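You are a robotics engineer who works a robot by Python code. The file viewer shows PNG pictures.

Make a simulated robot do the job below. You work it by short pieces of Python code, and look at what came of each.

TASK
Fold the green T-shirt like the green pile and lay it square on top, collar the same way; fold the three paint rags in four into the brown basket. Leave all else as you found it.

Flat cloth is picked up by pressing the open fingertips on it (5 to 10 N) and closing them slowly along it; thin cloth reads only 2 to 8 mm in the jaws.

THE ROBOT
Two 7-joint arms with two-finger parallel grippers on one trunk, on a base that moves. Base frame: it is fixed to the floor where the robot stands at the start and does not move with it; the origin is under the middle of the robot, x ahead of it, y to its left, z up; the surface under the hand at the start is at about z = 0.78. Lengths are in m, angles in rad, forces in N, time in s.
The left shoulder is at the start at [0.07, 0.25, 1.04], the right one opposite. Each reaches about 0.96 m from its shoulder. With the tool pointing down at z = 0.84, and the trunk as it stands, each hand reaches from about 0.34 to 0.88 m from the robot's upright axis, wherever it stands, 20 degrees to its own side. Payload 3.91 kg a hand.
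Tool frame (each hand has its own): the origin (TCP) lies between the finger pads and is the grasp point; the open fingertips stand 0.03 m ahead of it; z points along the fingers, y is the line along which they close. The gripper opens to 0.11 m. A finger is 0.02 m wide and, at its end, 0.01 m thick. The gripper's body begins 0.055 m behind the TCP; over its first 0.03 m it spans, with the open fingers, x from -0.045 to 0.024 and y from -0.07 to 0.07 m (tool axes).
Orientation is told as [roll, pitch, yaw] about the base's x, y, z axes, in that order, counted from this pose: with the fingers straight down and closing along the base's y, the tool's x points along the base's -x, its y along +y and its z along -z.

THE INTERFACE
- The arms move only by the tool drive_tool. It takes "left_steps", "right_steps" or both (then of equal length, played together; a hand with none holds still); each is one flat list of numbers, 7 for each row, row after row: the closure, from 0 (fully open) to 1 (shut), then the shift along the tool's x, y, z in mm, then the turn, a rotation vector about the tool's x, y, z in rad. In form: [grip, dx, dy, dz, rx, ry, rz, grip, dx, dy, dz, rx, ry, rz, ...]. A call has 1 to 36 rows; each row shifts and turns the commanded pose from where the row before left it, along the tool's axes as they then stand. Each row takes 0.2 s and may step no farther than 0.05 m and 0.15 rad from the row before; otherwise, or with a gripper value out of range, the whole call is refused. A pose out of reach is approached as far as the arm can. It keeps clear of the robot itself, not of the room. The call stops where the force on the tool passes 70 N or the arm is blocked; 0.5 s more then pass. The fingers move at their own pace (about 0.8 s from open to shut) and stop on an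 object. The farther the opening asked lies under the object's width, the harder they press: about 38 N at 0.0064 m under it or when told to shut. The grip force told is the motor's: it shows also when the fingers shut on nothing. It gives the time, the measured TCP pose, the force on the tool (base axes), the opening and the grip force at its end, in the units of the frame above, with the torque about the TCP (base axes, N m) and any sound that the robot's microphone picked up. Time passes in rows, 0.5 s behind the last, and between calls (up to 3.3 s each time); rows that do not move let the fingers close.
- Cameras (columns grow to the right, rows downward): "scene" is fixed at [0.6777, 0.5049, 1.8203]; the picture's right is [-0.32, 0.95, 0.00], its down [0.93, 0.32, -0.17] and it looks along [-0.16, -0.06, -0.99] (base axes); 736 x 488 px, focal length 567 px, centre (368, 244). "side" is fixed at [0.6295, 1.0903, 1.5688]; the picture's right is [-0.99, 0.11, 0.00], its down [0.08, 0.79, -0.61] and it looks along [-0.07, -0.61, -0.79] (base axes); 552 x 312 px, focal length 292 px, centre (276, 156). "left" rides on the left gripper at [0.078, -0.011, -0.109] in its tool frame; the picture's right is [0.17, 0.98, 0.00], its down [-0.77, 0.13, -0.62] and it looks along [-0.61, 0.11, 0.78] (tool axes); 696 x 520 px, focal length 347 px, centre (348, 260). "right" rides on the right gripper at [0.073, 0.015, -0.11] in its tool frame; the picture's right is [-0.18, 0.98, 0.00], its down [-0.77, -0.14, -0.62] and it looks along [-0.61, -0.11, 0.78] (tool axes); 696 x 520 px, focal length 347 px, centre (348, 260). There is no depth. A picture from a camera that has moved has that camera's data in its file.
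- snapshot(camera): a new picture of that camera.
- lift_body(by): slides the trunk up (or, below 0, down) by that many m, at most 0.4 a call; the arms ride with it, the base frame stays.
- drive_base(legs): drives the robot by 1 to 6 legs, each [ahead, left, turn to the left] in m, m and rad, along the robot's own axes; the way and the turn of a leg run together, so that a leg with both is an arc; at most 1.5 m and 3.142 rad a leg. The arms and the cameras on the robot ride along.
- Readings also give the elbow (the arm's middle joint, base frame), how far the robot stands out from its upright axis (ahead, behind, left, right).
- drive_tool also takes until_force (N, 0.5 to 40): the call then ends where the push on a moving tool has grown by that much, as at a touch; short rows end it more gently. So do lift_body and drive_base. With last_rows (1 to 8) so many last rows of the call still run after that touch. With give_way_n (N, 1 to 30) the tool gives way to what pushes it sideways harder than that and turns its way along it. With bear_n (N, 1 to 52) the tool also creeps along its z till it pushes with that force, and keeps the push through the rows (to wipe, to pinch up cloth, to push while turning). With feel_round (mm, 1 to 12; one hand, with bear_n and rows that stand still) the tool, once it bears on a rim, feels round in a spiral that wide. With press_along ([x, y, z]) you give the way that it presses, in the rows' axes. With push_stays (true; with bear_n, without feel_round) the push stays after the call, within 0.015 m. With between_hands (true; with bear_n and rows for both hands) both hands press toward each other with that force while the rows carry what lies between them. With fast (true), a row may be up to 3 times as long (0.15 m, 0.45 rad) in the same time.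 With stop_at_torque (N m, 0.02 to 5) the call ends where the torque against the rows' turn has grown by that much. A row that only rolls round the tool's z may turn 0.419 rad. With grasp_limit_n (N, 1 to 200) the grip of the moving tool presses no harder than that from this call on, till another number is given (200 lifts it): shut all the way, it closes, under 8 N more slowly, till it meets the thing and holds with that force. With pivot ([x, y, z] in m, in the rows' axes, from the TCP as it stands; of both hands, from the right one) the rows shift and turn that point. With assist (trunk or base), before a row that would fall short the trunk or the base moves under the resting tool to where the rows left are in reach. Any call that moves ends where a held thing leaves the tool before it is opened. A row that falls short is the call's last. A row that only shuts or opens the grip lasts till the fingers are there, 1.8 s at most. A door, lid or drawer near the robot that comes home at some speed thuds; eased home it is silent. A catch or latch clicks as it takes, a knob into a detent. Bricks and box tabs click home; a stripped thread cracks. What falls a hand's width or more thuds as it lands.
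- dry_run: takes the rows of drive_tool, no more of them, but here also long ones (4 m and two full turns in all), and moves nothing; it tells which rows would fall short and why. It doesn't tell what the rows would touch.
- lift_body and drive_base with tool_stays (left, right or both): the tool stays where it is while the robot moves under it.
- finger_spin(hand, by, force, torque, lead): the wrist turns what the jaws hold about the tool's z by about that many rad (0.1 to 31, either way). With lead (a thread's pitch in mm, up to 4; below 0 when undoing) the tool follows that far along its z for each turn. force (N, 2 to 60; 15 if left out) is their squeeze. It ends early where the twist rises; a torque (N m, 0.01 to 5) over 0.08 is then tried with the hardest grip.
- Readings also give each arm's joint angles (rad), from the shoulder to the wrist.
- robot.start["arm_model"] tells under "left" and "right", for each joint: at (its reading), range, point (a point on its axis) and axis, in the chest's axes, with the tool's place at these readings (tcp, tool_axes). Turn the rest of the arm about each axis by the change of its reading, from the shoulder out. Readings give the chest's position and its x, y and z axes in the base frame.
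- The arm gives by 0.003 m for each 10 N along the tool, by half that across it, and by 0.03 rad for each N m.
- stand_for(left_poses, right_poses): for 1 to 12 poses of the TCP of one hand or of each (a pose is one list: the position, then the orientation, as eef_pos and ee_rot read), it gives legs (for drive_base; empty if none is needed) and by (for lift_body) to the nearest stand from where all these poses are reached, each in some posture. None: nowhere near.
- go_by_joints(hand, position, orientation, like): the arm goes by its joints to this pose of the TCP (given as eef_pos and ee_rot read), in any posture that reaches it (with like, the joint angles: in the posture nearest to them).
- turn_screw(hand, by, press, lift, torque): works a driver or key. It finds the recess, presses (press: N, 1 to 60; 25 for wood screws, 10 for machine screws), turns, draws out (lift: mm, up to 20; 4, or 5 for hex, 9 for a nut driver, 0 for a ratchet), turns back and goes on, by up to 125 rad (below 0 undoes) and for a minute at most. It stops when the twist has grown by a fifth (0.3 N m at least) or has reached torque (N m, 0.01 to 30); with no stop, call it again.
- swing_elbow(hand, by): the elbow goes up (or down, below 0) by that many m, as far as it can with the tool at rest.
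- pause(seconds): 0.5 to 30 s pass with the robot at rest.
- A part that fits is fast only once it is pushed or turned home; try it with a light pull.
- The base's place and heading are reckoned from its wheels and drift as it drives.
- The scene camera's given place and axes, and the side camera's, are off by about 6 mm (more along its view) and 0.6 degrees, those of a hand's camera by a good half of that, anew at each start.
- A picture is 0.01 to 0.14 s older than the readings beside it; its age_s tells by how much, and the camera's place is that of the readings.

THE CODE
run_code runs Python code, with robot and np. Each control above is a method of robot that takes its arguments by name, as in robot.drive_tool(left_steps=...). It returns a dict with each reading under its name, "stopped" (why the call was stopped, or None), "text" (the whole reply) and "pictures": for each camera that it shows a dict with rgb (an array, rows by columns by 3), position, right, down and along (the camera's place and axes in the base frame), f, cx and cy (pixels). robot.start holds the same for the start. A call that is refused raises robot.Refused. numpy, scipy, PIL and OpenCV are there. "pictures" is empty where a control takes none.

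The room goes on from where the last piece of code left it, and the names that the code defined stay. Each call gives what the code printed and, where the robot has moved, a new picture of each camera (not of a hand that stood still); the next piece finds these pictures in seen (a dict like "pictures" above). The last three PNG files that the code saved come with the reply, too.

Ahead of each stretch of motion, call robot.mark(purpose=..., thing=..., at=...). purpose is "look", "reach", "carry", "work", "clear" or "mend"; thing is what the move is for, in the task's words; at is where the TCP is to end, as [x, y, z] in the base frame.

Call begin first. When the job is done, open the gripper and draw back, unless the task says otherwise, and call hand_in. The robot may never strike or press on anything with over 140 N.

Request:
begin()

```text
The code runs in /workdir/runs/start0.
time_s: 0.0
left_eef_pos: [0.4355, 0.5093, 0.9434]
left_ee_rot: [0.007, 0.0, 0.005]
left_contact_force: [0.0, 0.0, 0.0]
left_torque: [0.0, 0.0, 0.0]
left_finger_gap: 0.11
left_grasp_force: 0.2
left_joint angles: [0.513, 1.419, -0.147, 1.991, 1.59, -1.963, 0.478]
left_elbow: [0.1182, 0.645, 0.994]
right_eef_pos: [0.6753, -0.0043, 0.9334]
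right_ee_rot: [0.005, 0.0, 0.002]
right_contact_force: [0.0, 0.0, 0.0]
right_torque: [0.0, 0.0, 0.0]
right_finger_gap: 0.11
right_grasp_force: 0.0
right_joint angles: [1.604, 0.194, -1.386, 1.222, -1.606, 1.754, -2.117]
right_elbow: [0.466, -0.3081, 1.0571]
trunk travel left (down, up): [-0.475, 0.465]
robot x, y, heading: [-0.0025, -0.0005, 0.002]
stands out: [0.73, 0.29, 0.72, 0.39]
chest position: [0.0038, 0.0019, 1.0397]
chest axes: [[1.0, 0.0, -0.0037], [0.0, 1.0, -0.0018], [0.0037, 0.0018, 1.0]]
at 0 s; pictures: scene, right, left, side
```

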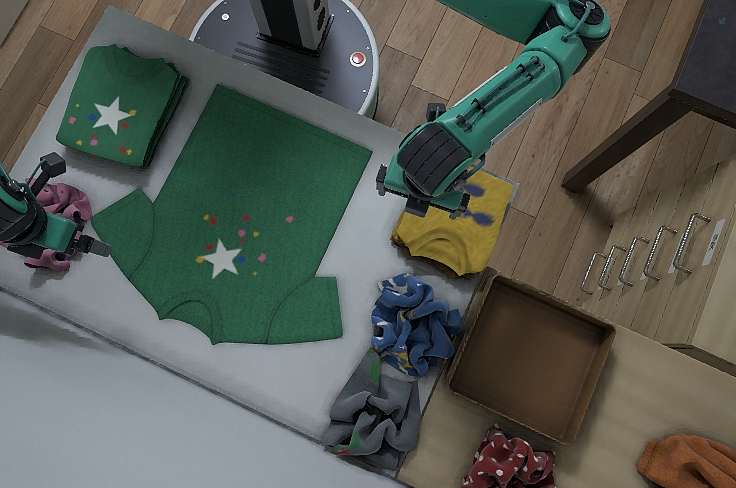

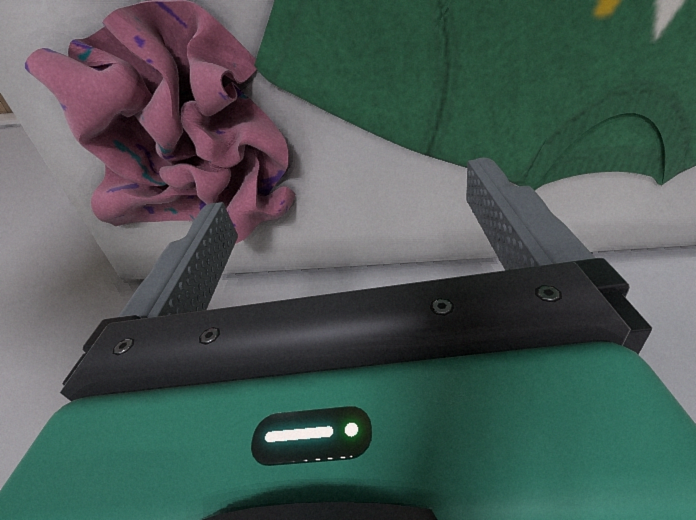

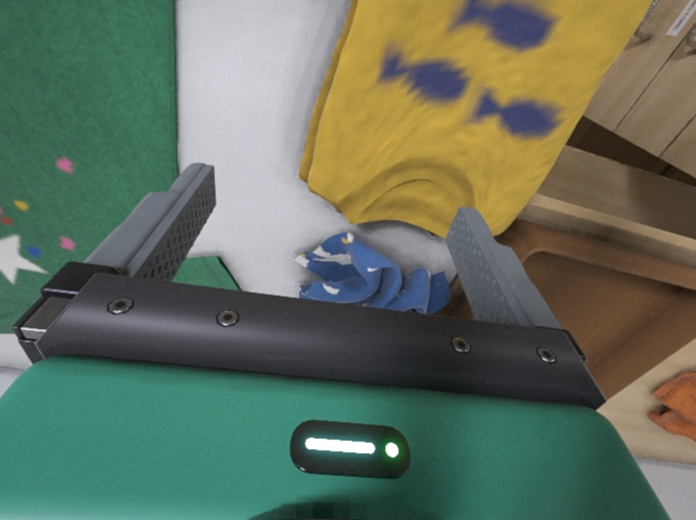

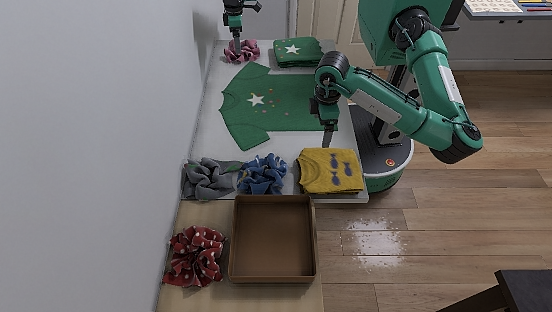

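```python
from PIL import Image
import cv2
P=robot.start['pictures']
print(robot.start.keys())
for k,v in P.items():
    print(k,{a:b for a,b in v.items() if a!='rgb'})
def up(img,box,s,name):
    im=Image.fromarray(np.asarray(img).astype(np.uint8))
    if box: im=im.crop(box)
    im=im.resize((int(im.width*s),int(im.height*s)),Image.LANCZOS); im.save(name)
up(P['scene']['rgb'],None,2,'a.png')
up(P['scene']['rgb'],(300,250,736,488),3.5,'b.png')
up(P['side']['rgb'],(140,20,400,312),4,'c.png')
print(robot.start['arm_model'])
```

```text
dict_keys(['stopped', 'text', 'time_s', 'left_eef_pos', 'left_ee_rot', 'left_contact_force', 'left_torque', 'left_finger_gap', 'left_grasp_force', 'left_joint angles', 'left_elbow', 'right_eef_pos', 'right_ee_rot', 'right_contact_force', 'right_torque', 'right_finger_gap', 'right_grasp_force', 'right_joint angles', 'right_elbow', 'trunk travel left (down, up)', 'robot x, y, heading', 'stands out', 'chest position', 'chest axes', 'pictures', 'arm_model'])
scene {'position': array([0.6777, 0.5049, 1.8203]), 'right': array([-0.3223,  0.9466,  0.    ]), 'down': array([ 0.9326,  0.3176, -0.1713]), 'along': array([-0.1621, -0.0552, -0.9852]), 'f': 566.9, 'cx': 368.0, 'cy': 244.0, 'age_s': 0.019}
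right {'position': array([0.6019, 0.0089, 1.044 ]), 'right': array([0.1782, 0.984 , 0.0042]), 'down': array([ 0.7703, -0.1421,  0.6216]), 'along': array([ 0.6122, -0.1075, -0.7834]), 'f': 346.9, 'cx': 348.0, 'cy': 260.0, 'age_s': 0.034}
left {'position': array([0.3584, 0.4977, 1.0523]), 'right': array([-0.1789,  0.9838,  0.0077]), 'down': array([0.7701, 0.1352, 0.6234]), 'along': array([ 0.6123,  0.1174, -0.7819]), 'f': 346.9, 'cx': 348.0, 'cy': 260.0, 'age_s': 0.028}
side {'position': array([0.6295, 1.0903, 1.5688]), 'right': array([-0.9943,  0.1066,  0.    ]), 'down': array([ 0.0845,  0.7883, -0.6095]), 'along': array([-0.065 , -0.606 , -0.7928]), 'f': 291.6, 'cx': 276.0, 'cy': 156.0, 'age_s': 0.02}
{'left': {'at': [0.51348, 1.41843, -0.14731, 1.99107, 1.58912, -1.96332, 0.47822], 'range': [[-1.15192, 2.96706], [-0.40143, 2.56563], [-2.56563, 2.56563], [0.03491, 2.51327], [-2.86234, 2.86234], [-2.00713, 2.00713], [-3.00197, 3.00197]], 'point': [[0.0662, 0.1725, 0.0009], [0.0662, 0.2481, 0.001], [0.0752, 0.3668, -0.0146], [0.1149, 0.6431, -0.0438], [0.2209, 0.6108, 0.0023], [0.4272, 0.504, 0.0991], [0.4276, 0.5046, 0.0441]], 'axis': [[0.0, -1.0, -0.0018], [0.8692, -0.0009, 0.4944], [-0.0751, -0.9886, 0.1302], [0.3559, -0.1485, -0.9227], [-0.8199, 0.4243, -0.3845], [-0.455, -0.8904, -0.0122], [-0.0075, -0.0099, 0.9999]], 'slides': [False, False, False, False, False, False, False], 'tcp': [0.4286, 0.5059, -0.0909], 'tool_axes': [[-1.0, -0.0057, -0.0075], [-0.0057, 0.9999, 0.0099], [0.0075, 0.0099, -0.9999]]}, 'right': {'at': [1.60413, 0.19443, -1.38632, 1.22156, -1.6057, 1.75353, -2.11656], 'range': [[-1.15192, 2.96706], [-0.40143, 2.56563], [-2.56563, 2.56563], [0.03491, 2.51327], [-2.86234, 2.86234], [-2.00713, 2.00713], [-3.00197, 3.00197]], 'point': [[0.0662, -0.1763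, 0.0003], [0.0662, -0.2519, 0.0001], [0.1839, -0.2751, 0.0044], [0.4621, -0.3099, 0.0183], [0.5393, -0.2206, 0.0405], [0.667, -0.0093, 0.0891], [0.6674, -0.0089, 0.0341]], 'axis': [[0.0, -1.0, -0.0018], [0.037, 0.0018, -0.9993], [0.9805, -0.1932, 0.036], [-0.0718, -0.1818, 0.9807], [0.5073, 0.8399, 0.1929], [-0.8557, 0.5175, -0.0024], [0.0079, 0.0085, -0.9999]], 'slides': [False, False, False, False, False, False, False], 'tcp': [0.6685, -0.0077, -0.1009], 'tool_axes': [[-1.0, -0.0019, -0.0079], [-0.0019, 1.0, 0.0085], [0.0079, 0.0085, -0.9999]]}}
at 0 s; pictures: a.png, b.png, c.png
```

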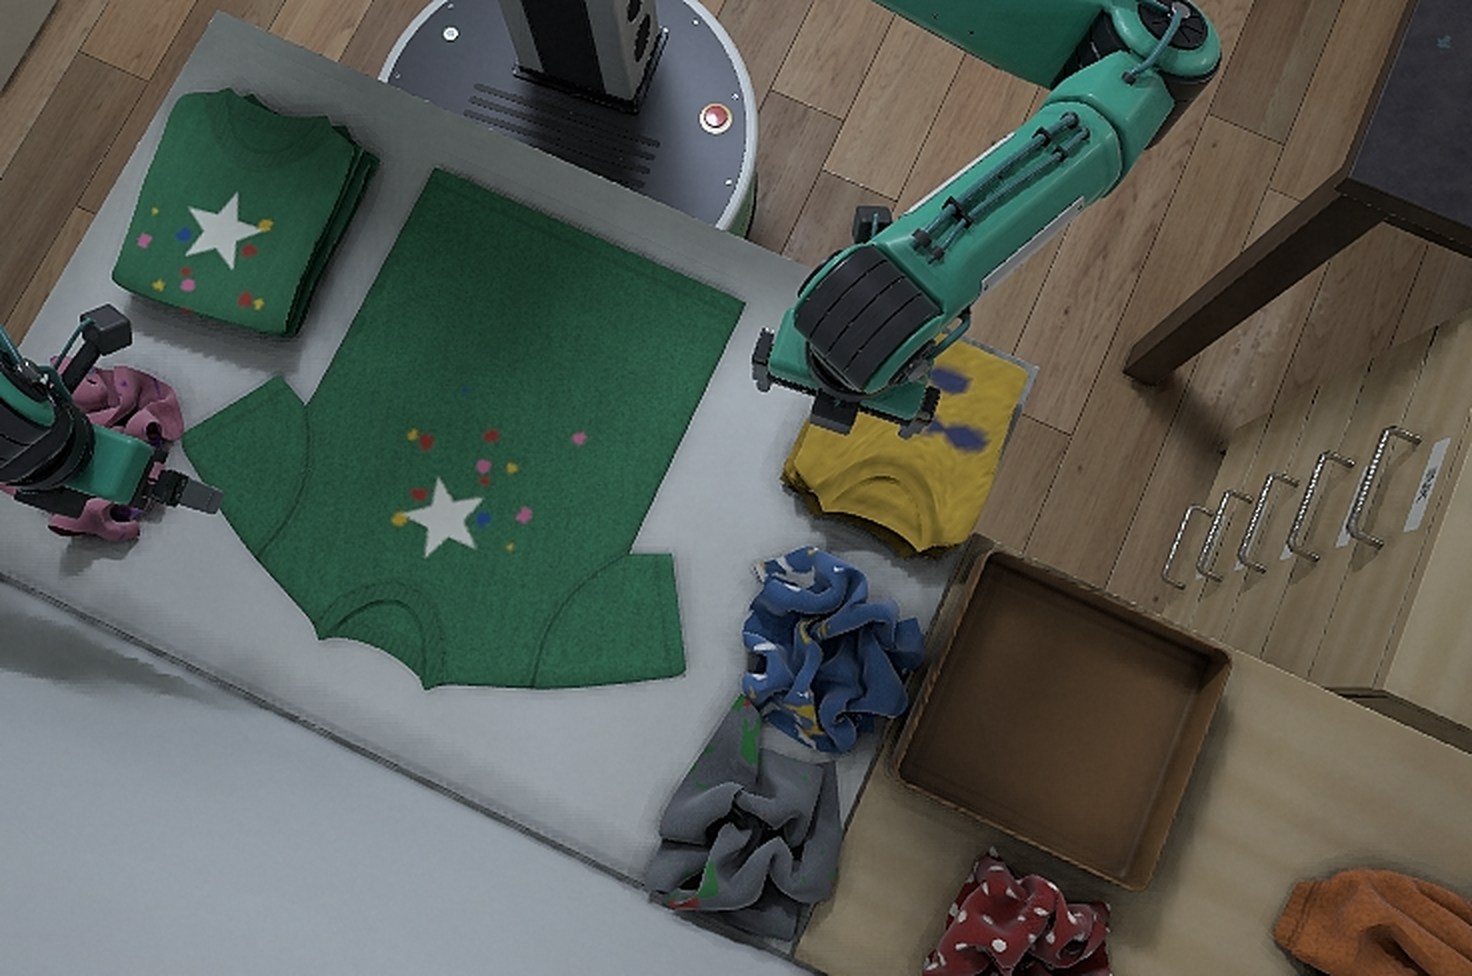

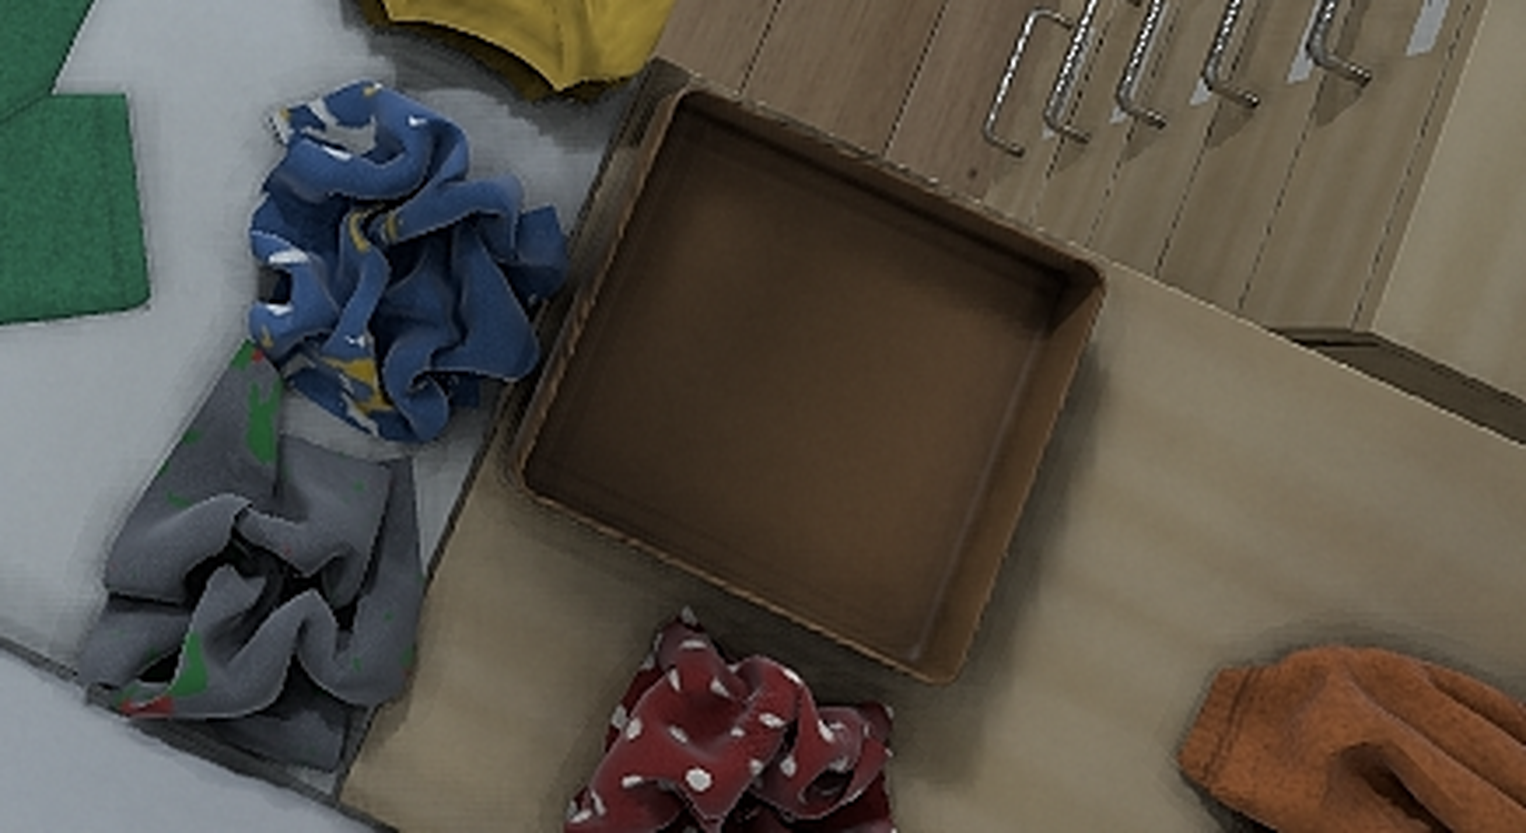

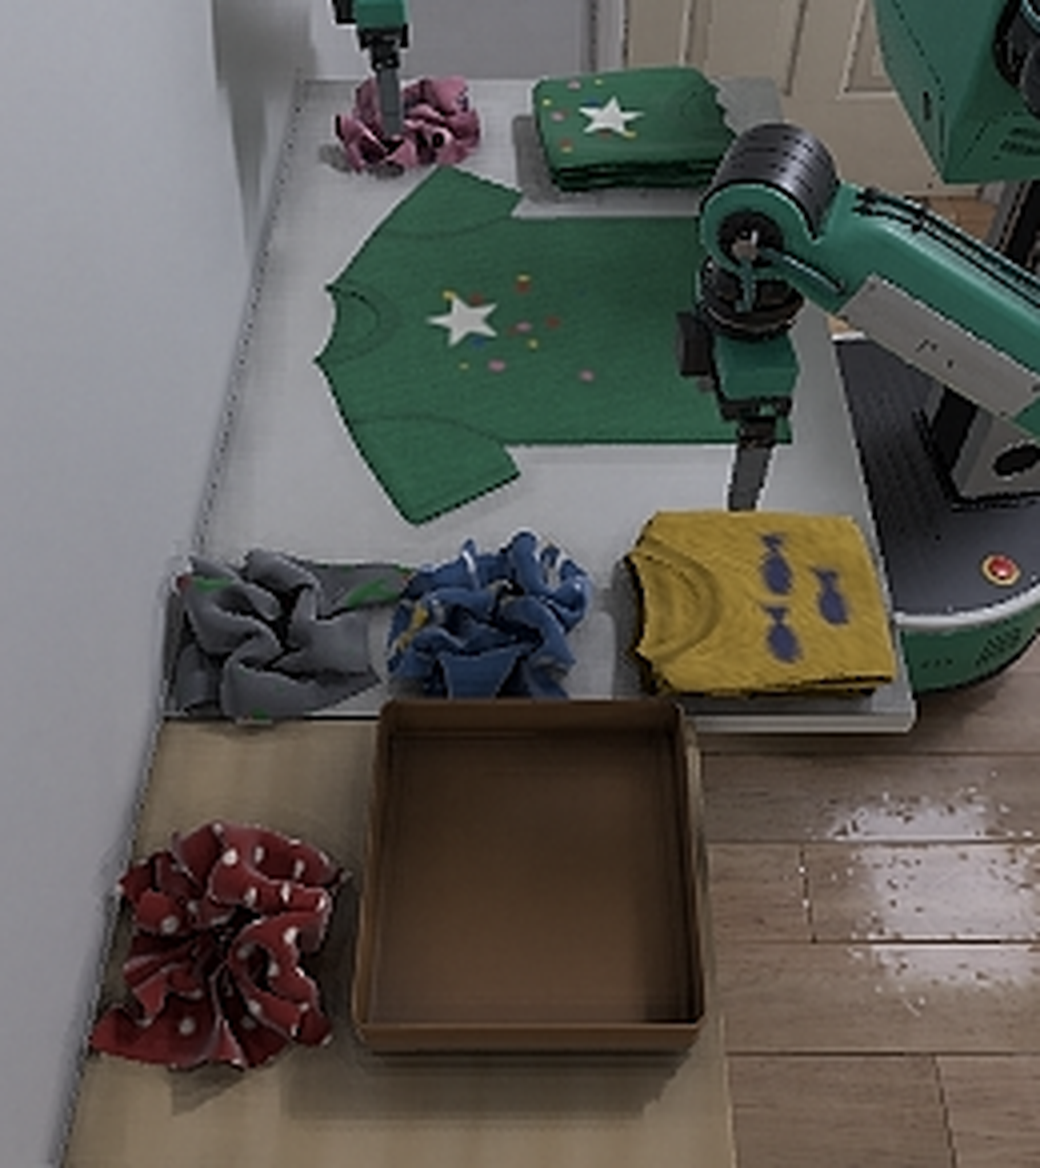

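```python
def ray(c,u,v):
    d=np.array(c['along'])+np.array(c['right'])*(u-c['cx'])/c['f']+np.array(c['down'])*(v-c['cy'])/c['f']
    return np.array(c['position']),d
def bp(c,u,v,z=0.78):
    p,d=ray(c,u,v); return p+d*(z-p[2])/d[2]
def proj(c,X):
    X=np.asarray(X,float)-np.array(c['position'])
    a=X@np.array(c['along'])
    return np.stack([c['cx']+c['f']*(X@np.array(c['right']))/a, c['cy']+c['f']*(X@np.array(c['down']))/a],-1)
def tri(obs):
    A=np.zeros((3,3));b=np.zeros(3)
    for c,u,v in obs:
        p,d=ray(c,u,v); d=d/np.linalg.norm(d); M=np.eye(3)-np.outer(d,d); A+=M; b+=M@p
    X=np.linalg.solve(A,b)
    return X,[np.round(proj(c,X)-np.array([u,v]),1) for c,u,v in obs]
def ortho(c,xr=(0.15,1.0),yr=(-0.35,1.15),z=0.78,s=1000,name='o.png',grid=0.1,gain=1.0,pts=None):
    # picture: up = +x, left = +y (as robot sees it)
    H=int((xr[1]-xr[0])*s);W=int((yr[1]-yr[0])*s)
    xs=xr[1]-np.arange(H)/s; ys=yr[1]-np.arange(W)/s
    X=np.stack([np.repeat(xs[:,None],W,1),np.repeat(ys[None],H,0),np.full((H,W),z)],-1)
    uv=proj(c,X).astype(np.float32)
    im=cv2.remap(np.asarray(c['rgb']).astype(np.uint8),uv[...,0],uv[...,1],cv2.INTER_CUBIC)
    im=np.clip(im.astype(float)*gain,0,255).astype(np.uint8).copy()
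    raw=im.copy()
    if grid:
        ov=im.copy()
        for x in np.arange(np.ceil(xr[0]/grid)*grid,xr[1],grid):
            r=int(round((xr[1]-x)*s)); cv2.line(ov,(0,r),(W,r),(255,255,0),1)
            cv2.putText(im,'%.2f'%x,(2,r-2),0,0.45,(255,255,0),1);cv2.putText(ov,'%.2f'%x,(2,r-2),0,0.45,(255,255,0),1)
        for y in np.arange(np.ceil(yr[0]/grid)*grid,yr[1],grid):
            q=int(round((yr[1]-y)*s)); cv2.line(ov,(q,0),(q,H),(255,255,0),1)
            cv2.putText(im,'%.2f'%y,(q+2,12),0,0.45,(255,255,0),1);cv2.putText(ov,'%.2f'%y,(q+2,12),0,0.45,(255,255,0),1)
        im=cv2.addWeighted(im,0.7,ov,0.3,0)
    if pts is not None:
        for p in pts: cv2.circle(im,(int((yr[1]-p[1])*s),int((xr[1]-p[0])*s)),4,(255,0,0),1)
    if name: Image.fromarray(im).save(name)
    return raw
ortho(P['scene'],name='a.png',gain=1.3)
ortho(P['side'],name='b.png',gain=1.3)
```

```text
at 0 s; pictures: a.png, b.png
```

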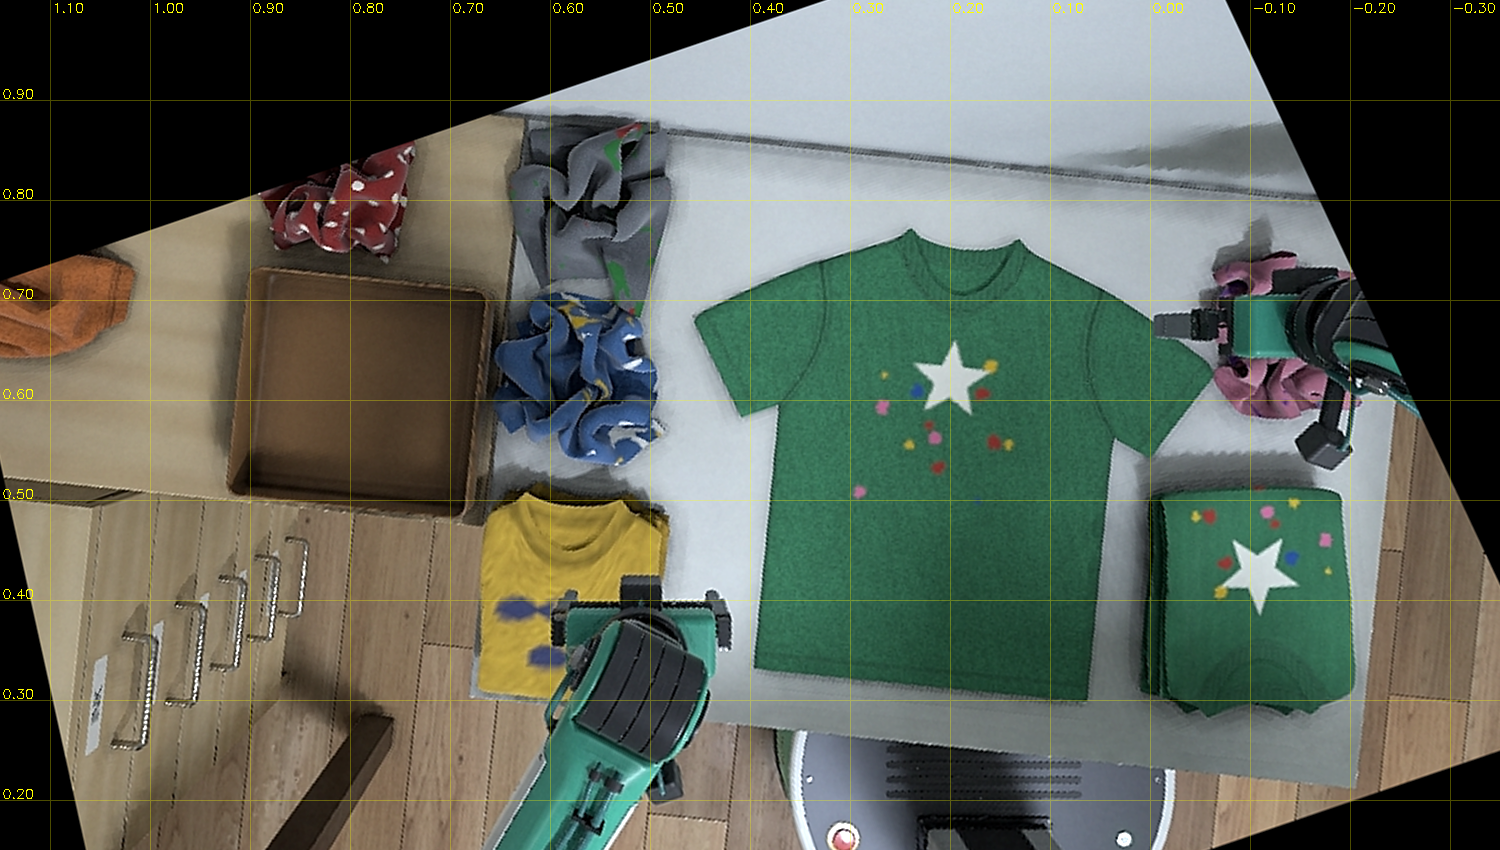

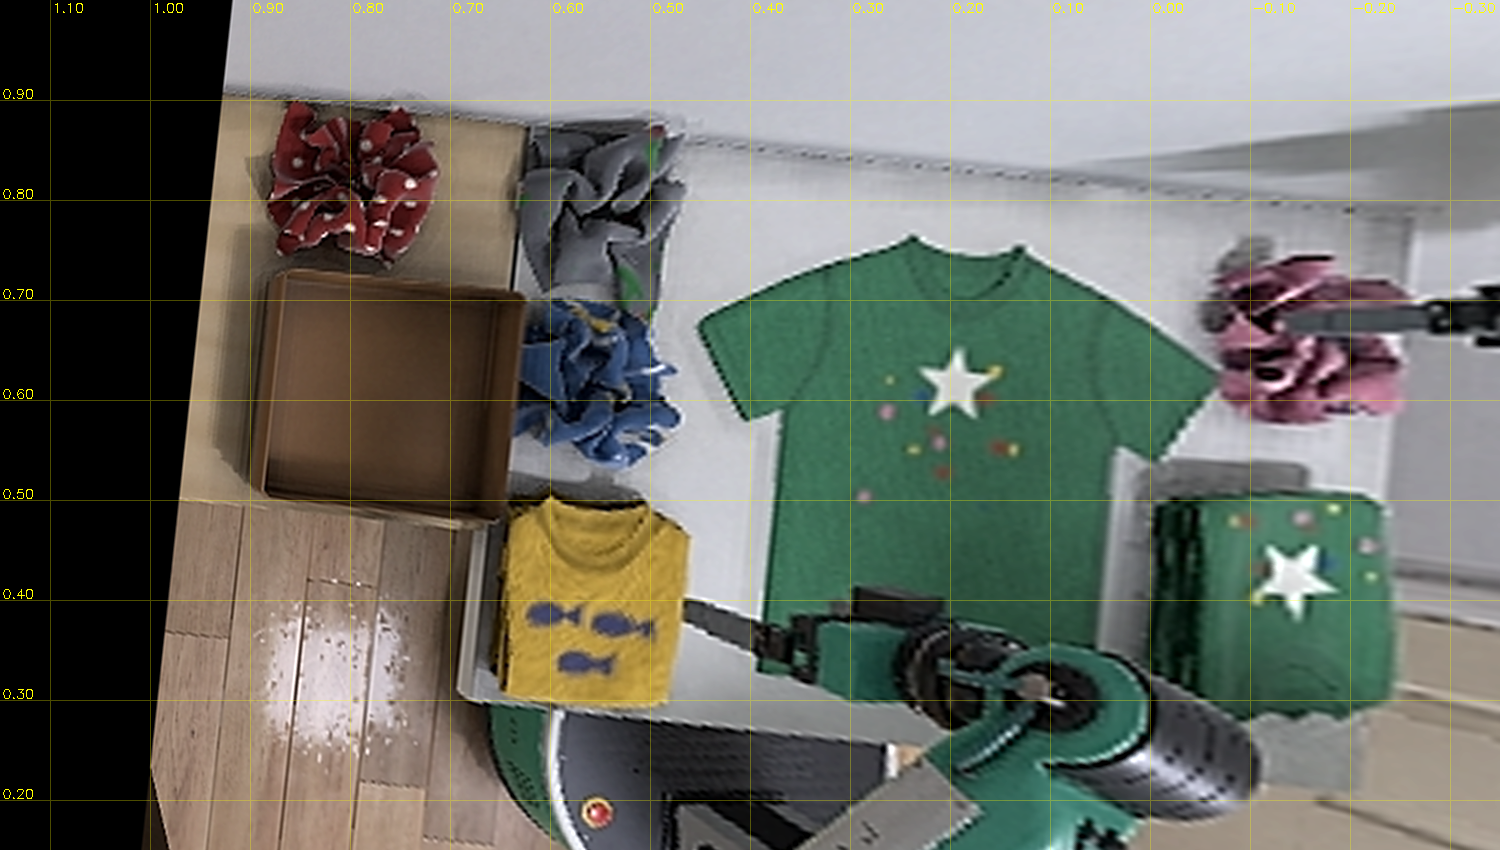

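```python
def snap(cam,n=1):
    acc=None
    for i in range(n):
        r=robot.snapshot(camera=cam); c=dict(r['pictures'][cam])
        acc=c['rgb'].astype(float) if acc is None else acc+c['rgb']
    c['rgb']=np.clip(acc/n,0,255).astype(np.uint8); return c
r=robot.snapshot(camera='scene'); print(r.keys(), r['text'])
S0={k:snap(k,3) for k in ['scene','side','left','right']}
ortho(S0['right'],xr=(0.45,0.9),yr=(-0.3,0.4),s=2000,name='a.png',grid=0.05,gain=1.4)
ortho(S0['left'],xr=(0.3,0.8),yr=(0.1,0.8),s=2000,name='b.png',grid=0.05)
ortho(S0['scene'],xr=(0.25,0.85),yr=(-0.25,0.5),s=2000,name='c.png',grid=0.05,gain=1.4)
```

```text
dict_keys(['stopped', 'text', 'taken', 'pictures']) taken
at 0 s; pictures: a.png, b.png, c.png
```

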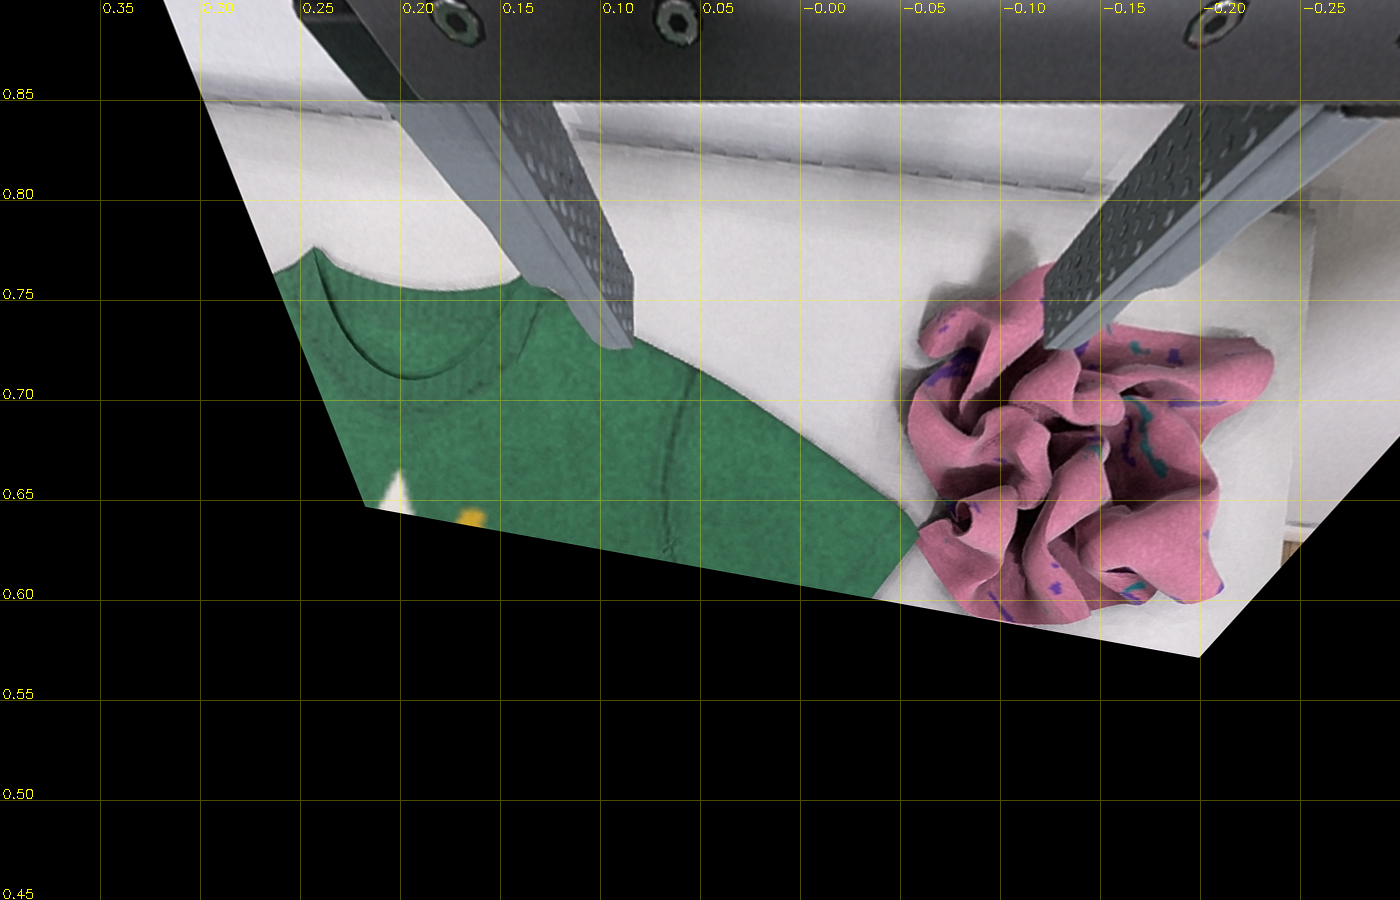

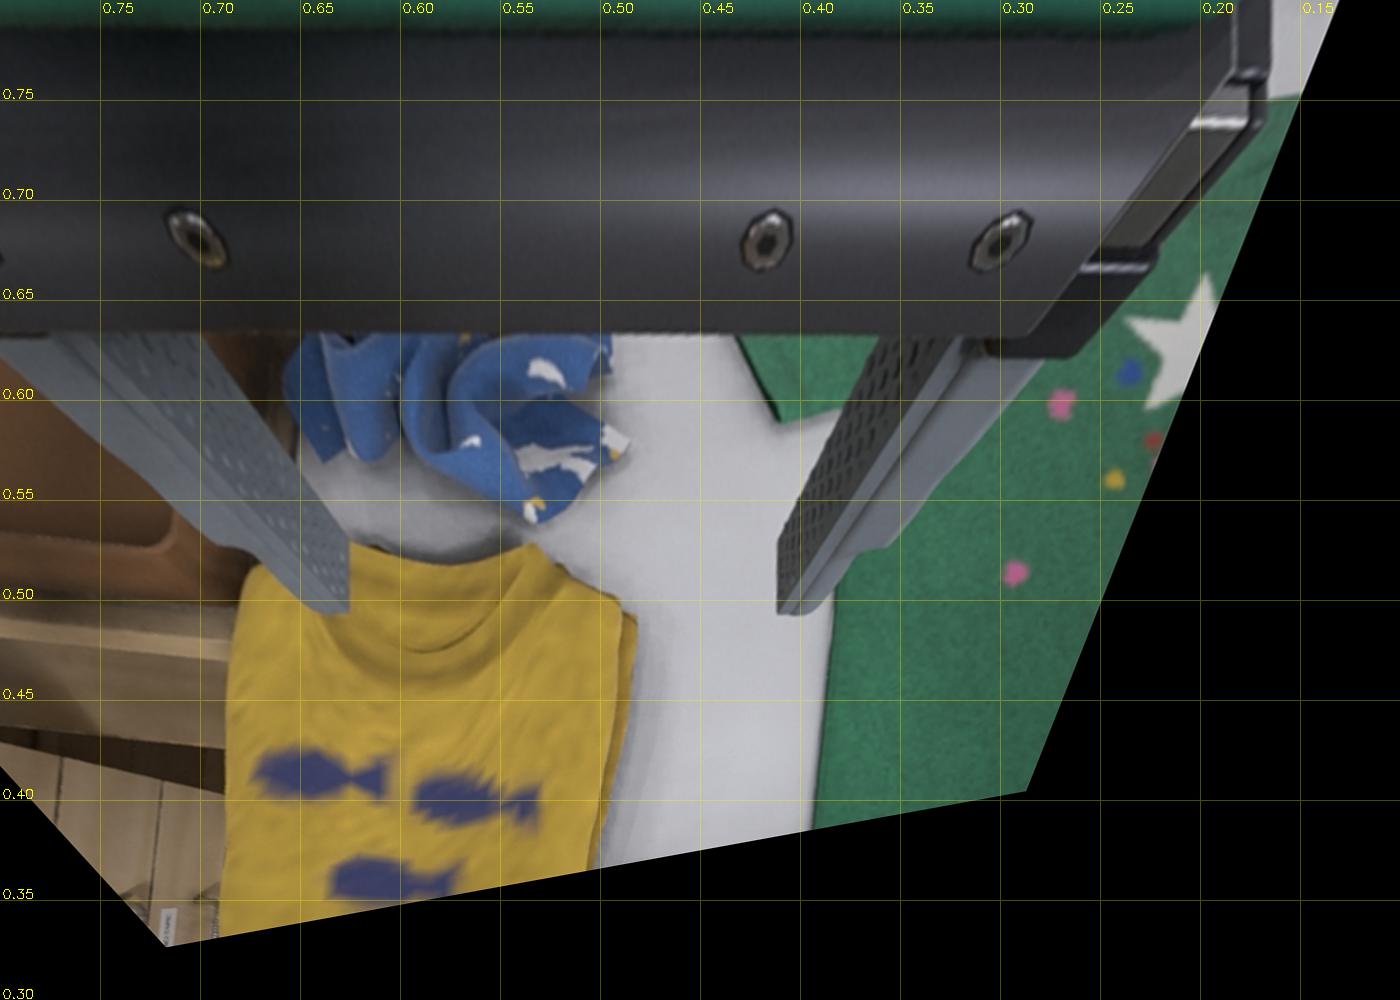

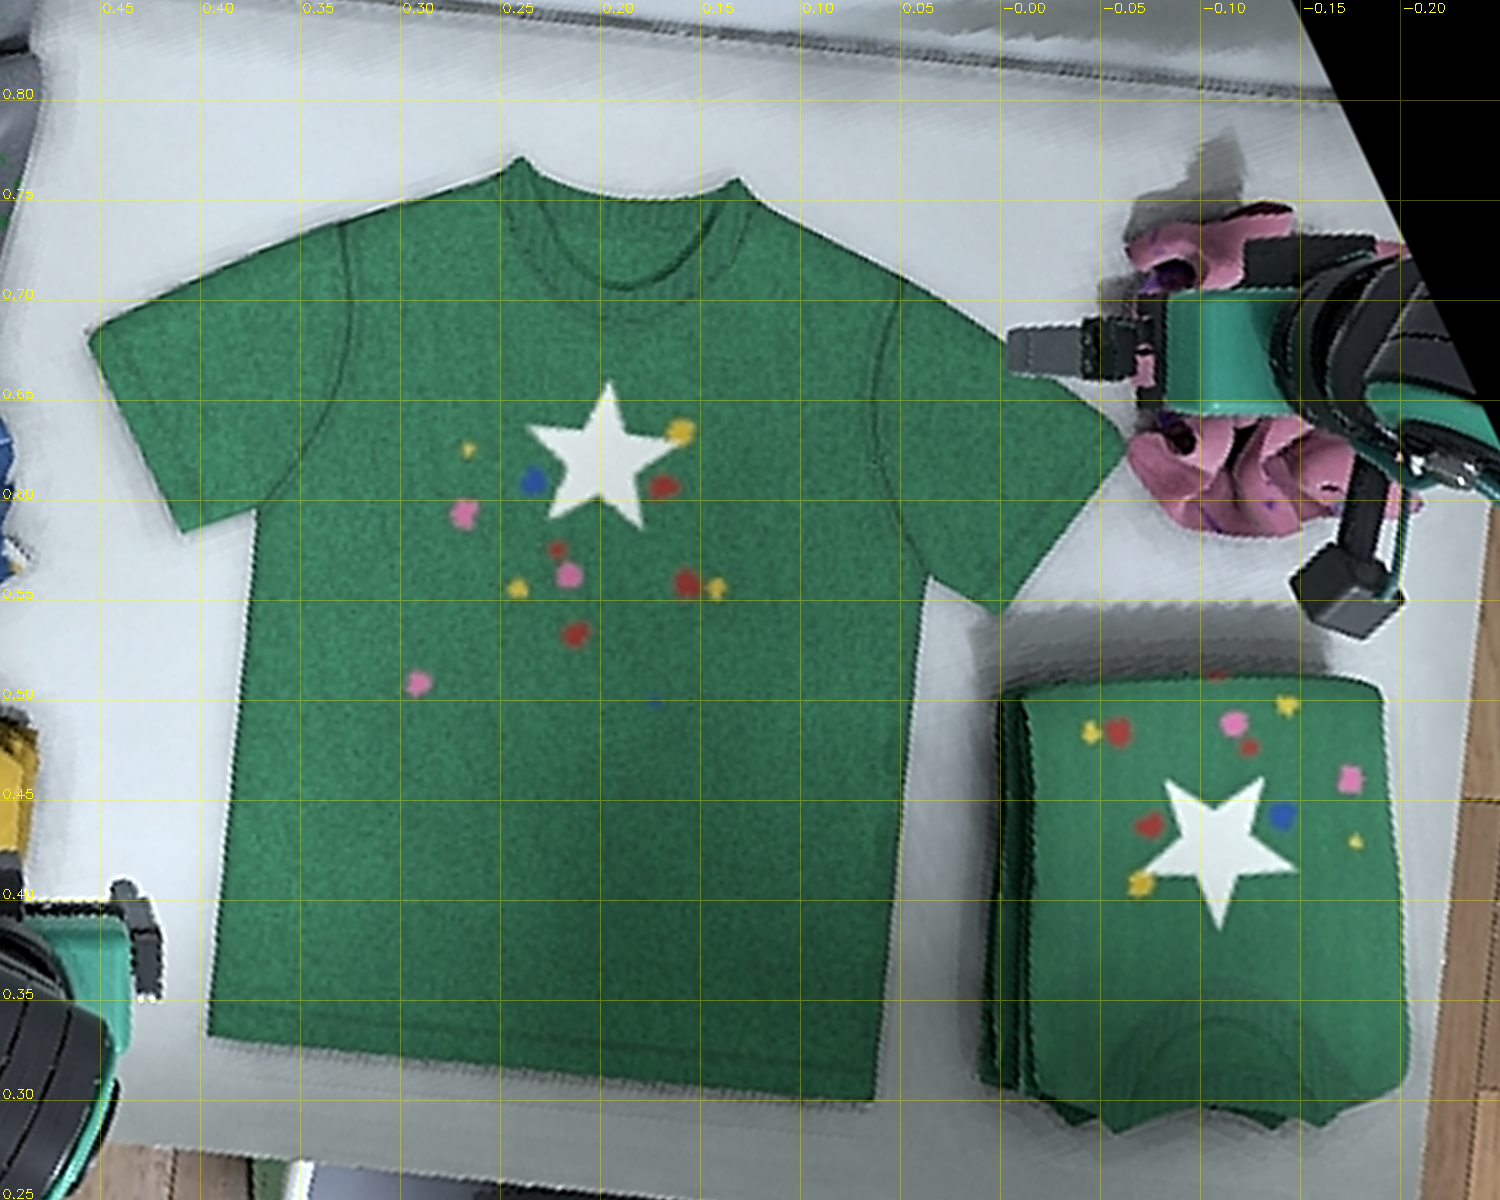

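```python
from scipy.spatial.transform import Rotation as Ro, Slerp
from scipy.optimize import least_squares
R0=np.diag([-1.,1,-1])
def Rof(rpy): return Ro.from_euler('xyz',rpy).as_matrix()@R0
def rpyof(R): return Ro.from_matrix(R@R0.T).as_euler('xyz')
AM=robot.start['arm_model']
def fk(h,q):
    m=AM[h]; R=np.eye(3); t=np.zeros(3); pts=[]
    for i in range(7):
        a=np.array(m['axis'][i]);a=a/np.linalg.norm(a);p=np.array(m['point'][i])
        pts.append(R@p+t)
        Ri=Ro.from_rotvec(a*(q[i]-m['at'][i])).as_matrix()
        t=R@(p-Ri@p)+t; R=R@Ri
    return R@np.array(m['tcp'])+t, R@np.array(m['tool_axes']).T, pts
def ik(h,p,R,q0):
    lo,hi=np.array(AM[h]['range']).T; lo=lo+0.03; hi=hi-0.03
    def f(q):
        a,b,_=fk(h,q); return np.r_[(a-p),0.3*Ro.from_matrix(b@R.T).as_rotvec(),0.002*(q-q0)]
    s=least_squares(f,np.clip(q0,lo+1e-4,hi-1e-4),bounds=(lo,hi),max_nfev=40)
    return s.x,np.linalg.norm(s.fun[:6])
last=dict(robot.start)
def cur(h): return np.array(last[h+'_eef_pos']),Rof(last[h+'_ee_rot'])
def rows_from(p,R,seq):
    out=[]
    for (p2,R2,g) in seq:
        d=R.T@(np.array(p2)-p)*1000; w=Ro.from_matrix(R.T@R2).as_rotvec()
        out+= [float(g)]+[float(x) for x in d]+[float(x) for x in w]
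        p,R=np.array(p2),R2
    return out
# table / shirt frame
TH=-0.099; O=np.array([0.3215,0.232,0.0]); U=np.array([np.cos(TH),np.sin(TH),0]); V=np.array([-np.sin(TH),np.cos(TH),0])
def T(u,v,z): return O+U*u+V*v+np.array([0,0,z])
def uv(p): d=np.array([p[0],p[1],0])-O; return np.array([d@U,d@V])
def rel(p,R,base,lift=0):
    c,s=np.cos(base[2]),np.sin(base[2]); Rz=np.array([[c,-s,0],[s,c,0],[0,0,1]])
    return Rz.T@(np.array(p)-np.array([base[0],base[1],lift])),Rz.T@R
def wristd(h,p,R,base,lift=0):
    p,R=rel(p,R,base,lift); w=p-R[:,2]*0.19
    return np.linalg.norm(w-np.array([0.07,0.25 if h=='left' else -0.25,1.04]))
for base in [(0.0,0.2,-0.1),(0.02,0.26,-0.1),(0.0,0.24,0.15),(0.0,0.24,0.3)]:
    print(base)
    for nm,(v,z,roll) in {'grasp':(0.09,0.81,0),'top':(0.2,1.15,0.6),'lay':(-0.15,0.82,0.4),'sl':(0.19,0.81,0)}.items():
        R=Rof([roll,0,TH])
        uu=0.42 if nm!='sl' else 0.32
        print('  ',nm,round(wristd('right',T(uu,v,z),R,base),3),round(wristd('left',T(0.02,v,z),R,base),3),np.round(rel(T(0.02,v,z),R,base)[0],3))
for p in [(0.33,0.1,0.81),(0.30,0.1,0.81),(0.32,-0.15,0.82),(0.29,-0.15,0.82),(0.3,-0.2,0.85)]:
    a,b=cur('left')
    r=robot.dry_run(left_steps=rows_from(a,b,[(p,Rof([0,0,0]),0)]))
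    print(p,r['text'])
```

```text
(0.0, 0.2, -0.1)
   grasp 0.781 0.286 [0.337 0.154 0.81 ]
   top 0.825 0.389 [0.336 0.264 1.15 ]
   lay 0.675 0.491 [ 0.337 -0.086  0.82 ]
   sl 0.759 0.27 [0.337 0.254 0.81 ]
(0.02, 0.26, -0.1)
   grasp 0.738 0.301 [0.323 0.092 0.81 ]
   top 0.785 0.399 [0.323 0.202 1.15 ]
   lay 0.655 0.537 [ 0.323 -0.148  0.82 ]
   sl 0.709 0.262 [0.323 0.192 0.81 ]
(0.0, 0.24, 0.15)
   grasp 0.7 0.367 [0.358 0.026 0.81 ]
   top 0.749 0.451 [0.385 0.133 1.15 ]
   lay 0.613 0.57 [ 0.299 -0.206  0.82 ]
   sl 0.675 0.34 [0.383 0.123 0.81 ]
(0.0, 0.24, 0.3)
   grasp 0.661 0.402 [ 0.358 -0.027  0.81 ]
   top 0.713 0.48 [0.401 0.074 1.15 ]
   lay 0.581 0.592 [ 0.265 -0.249  0.82 ]
   sl 0.636 0.378 [0.397 0.065 0.81 ]
(0.33, 0.1, 0.81) every row is in reach
(0.3, 0.1, 0.81) left hand would fall short: row 1 (row 1: joint 4 at its end (1 is at the shoulder); short by 0.158 m and 0.0 rad; another posture of the arm reaches the last pose; with assist the robot looks for a place from which the rows are in reach)
(0.32, -0.15, 0.82) every row is in reach
(0.29, -0.15, 0.82) every row is in reach
(0.3, -0.2, 0.85) left hand would fall short: row 1 (row 1: the arm would meet the other arm; short by 0.008 m and 0.0 rad; the last pose is in reach with the trunk moved by 0.05 m; with assist the robot looks for a place from which the rows are in reach)
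at 0 s; pictures: scene, side
```

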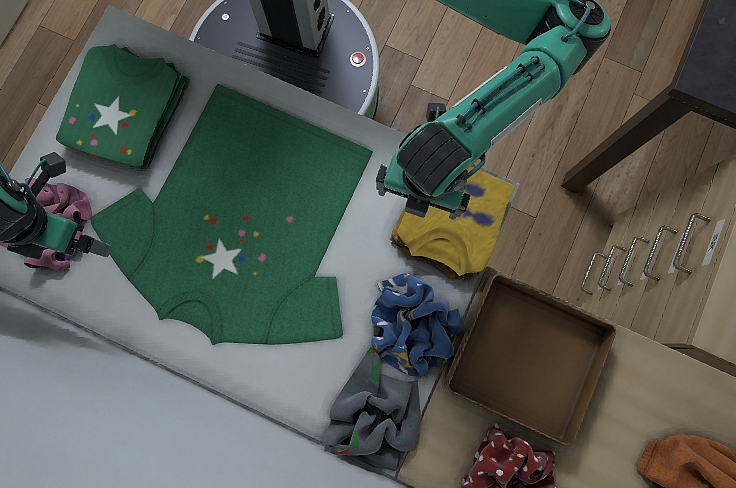

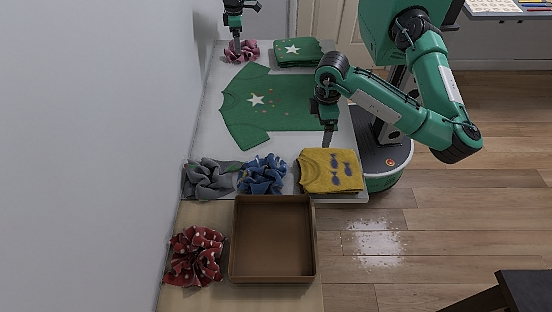

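```python
ZT=0.78
def Rt(yaw=0,roll=0,pitch=0):
    # tilt about the table's axes: roll about U (+: tips to the left), pitch about V (+: tips toward the robot)
    return Ro.from_euler('z',TH).as_matrix()@Ro.from_euler('y',pitch).as_matrix()@Ro.from_euler('x',roll).as_matrix()@Ro.from_euler('z',yaw).as_matrix()@R0
def tip(u,v,h,R): return T(u,v,ZT+h)-R[:,2]*0.03
def dry(L,Rr,base=None,lift=0):
    kw={}
    for h,s in (('left',L),('right',Rr)):
        if s is None: continue
        if base is not None: s=[(*rel(p,R,base,lift),g) for p,R,g in s]
        kw[h+'_steps']=rows_from(*cur(h),s)
    return robot.dry_run(**kw)['text']
keys=[(0.09,0.05,0),(0.09,0,0),(0.15,0.2,0),(0.245,0.36,0.15),(0.06,0.19,0.4),(-0.12,0.01,0.45),(-0.12,0.08,0.3)]
for base in [(0,0.24,0.15),(0,0.24,0.2),(0,0.26,0.1)]:
    L=[(tip(0.014,v,h,Rt(roll=r)),Rt(roll=r),0.6) for v,h,r in keys]
    Rr=[(tip(0.418,v,h,Rt(roll=r)),Rt(roll=r),0.6) for v,h,r in keys]
    L+=[(tip(0.014,v,h,Rt(roll=r)),Rt(roll=r),0.6) for v,h,r in [(0.125,0,0),(0.06,0.07,0.2),(0,0.01,0.4)]]
    Rr+=[(tip(0.32,v,h,Rt(roll=r)),Rt(roll=r),0.6) for v,h,r in [(0.2,0,0),(0.06,0.14,0.2),(-0.08,0.01,0.4)]]
    print(base,dry(L,Rr,base))
c=S0['scene']
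print('dark table corner',bp(c,668,92,0.75),'leg foot',bp(c,572,187,0))
```

```text
(0, 0.24, 0.15) left hand would fall short: row 6 (row 6: the arm would meet the robot's body; short by 0.041 m and 0.0 rad; another posture of the arm reaches the last pose; with assist the robot looks for a place from which the rows are in reach)
right hand would fall short: row 4, 5 (row 4: the arm is stretched; short by 0.114 m and 0.087 rad; another posture of the arm reaches the last pose; with assist the robot looks for a place from which the rows are in reach)
(0, 0.24, 0.2) left hand would fall short: row 6, 7 (row 6: the arm would meet the robot's body; short by 0.06 m and 0.0 rad; another posture of the arm reaches the last pose; with assist the robot looks for a place from which the rows are in reach)
right hand would fall short: row 4, 5 (row 4: joint 4 at its end (1 is at the shoulder); short by 0.087 m and 0.07 rad; another posture of the arm reaches the last pose; with assist the robot looks for a place from which the rows are in reach)
(0, 0.26, 0.1) left hand would fall short: row 6 (row 6: the arm would meet the robot's body; short by 0.041 m and 0.0 rad; another posture of the arm reaches the last pose; with assist the robot looks for a place from which the rows are in reach)
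right hand would fall short: row 4, 5 (row 4: joint 4 at its end (1 is at the shoulder); short by 0.122 m and 0.087 rad; another posture of the arm reaches the last pose; with assist the robot looks for a place from which the rows are in reach)
dark table corner [0.01369817 0.91577975 0.75      ] leg foot [-0.02157222  0.981616    0.        ]
at 0 s; pictures: scene, side
```

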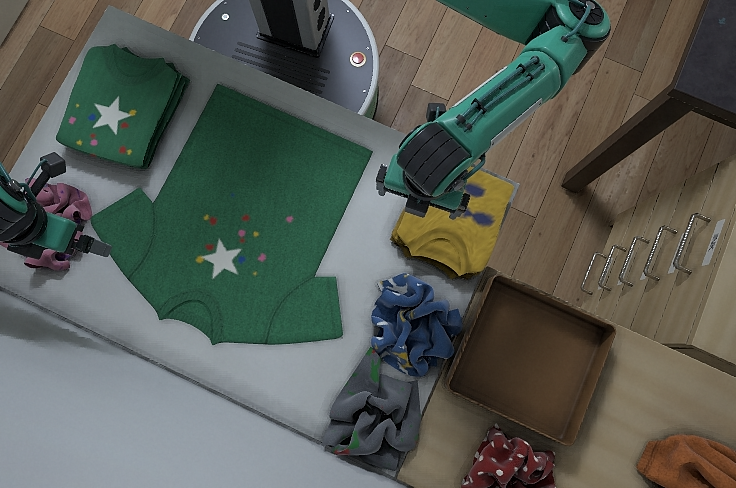

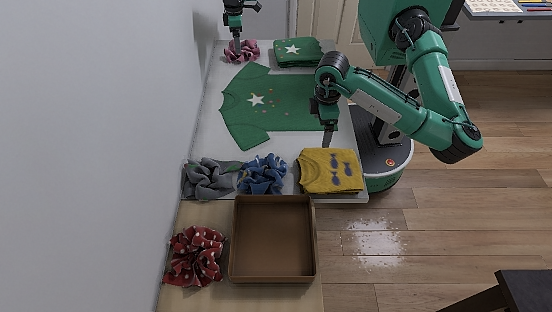

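```python
import re
def short(t):
    return ' | '.join(re.sub(r'; (another|with assist|the last pose).*','',l) for l in t.split('\n'))
def mk(u,keys,g=0.6): return [(tip(u,v,h,Rt(roll=r,pitch=p)),Rt(roll=r,pitch=p),g) for v,h,r,p in keys]
kL=[(0.09,0.05,0,0),(0.09,0,0,0),(0.15,0.2,0.25,0),(0.245,0.36,0.5,0),(0.06,0.19,0.45,0.1),(-0.12,0.01,0.4,0.15),(-0.12,0.08,0.3,0.15)]
kR=[(0.09,0.05,0,0),(0.09,0,0,0),(0.15,0.2,0.3,-0.2),(0.245,0.36,0.6,-0.35),(0.06,0.19,0.5,-0.2),(-0.12,0.01,0.4,0),(-0.12,0.08,0.3,0)]
for base in [(0,0.22,0.1),(0,0.18,0.15),(0,0.16,0.25),(-0.02,0.18,0.3),(0,0.25,0.0)]:
    L=mk(0.014,kL)+mk(0.014,[(0.125,0,0,0),(0.06,0.07,0.2,0),(0,0.01,0.4,0)])
    Rr=mk(0.418,kR)+mk(0.32,[(0.2,0,0,0),(0.06,0.14,0.2,0),(-0.08,0.01,0.4,0)])
    print(base,short(dry(L,Rr,base)))
```

```text
(0, 0.22, 0.1) every row is in reach
(0, 0.18, 0.15) every row is in reach
(0, 0.16, 0.25) every row is in reach
(-0.02, 0.18, 0.3) left hand would fall short: row 6 (row 6: the arm would meet the robot's body; short by 0.021 m and 0.0 rad
(0, 0.25, 0.0) every row is in reach
at 0 s; pictures: scene, side
```

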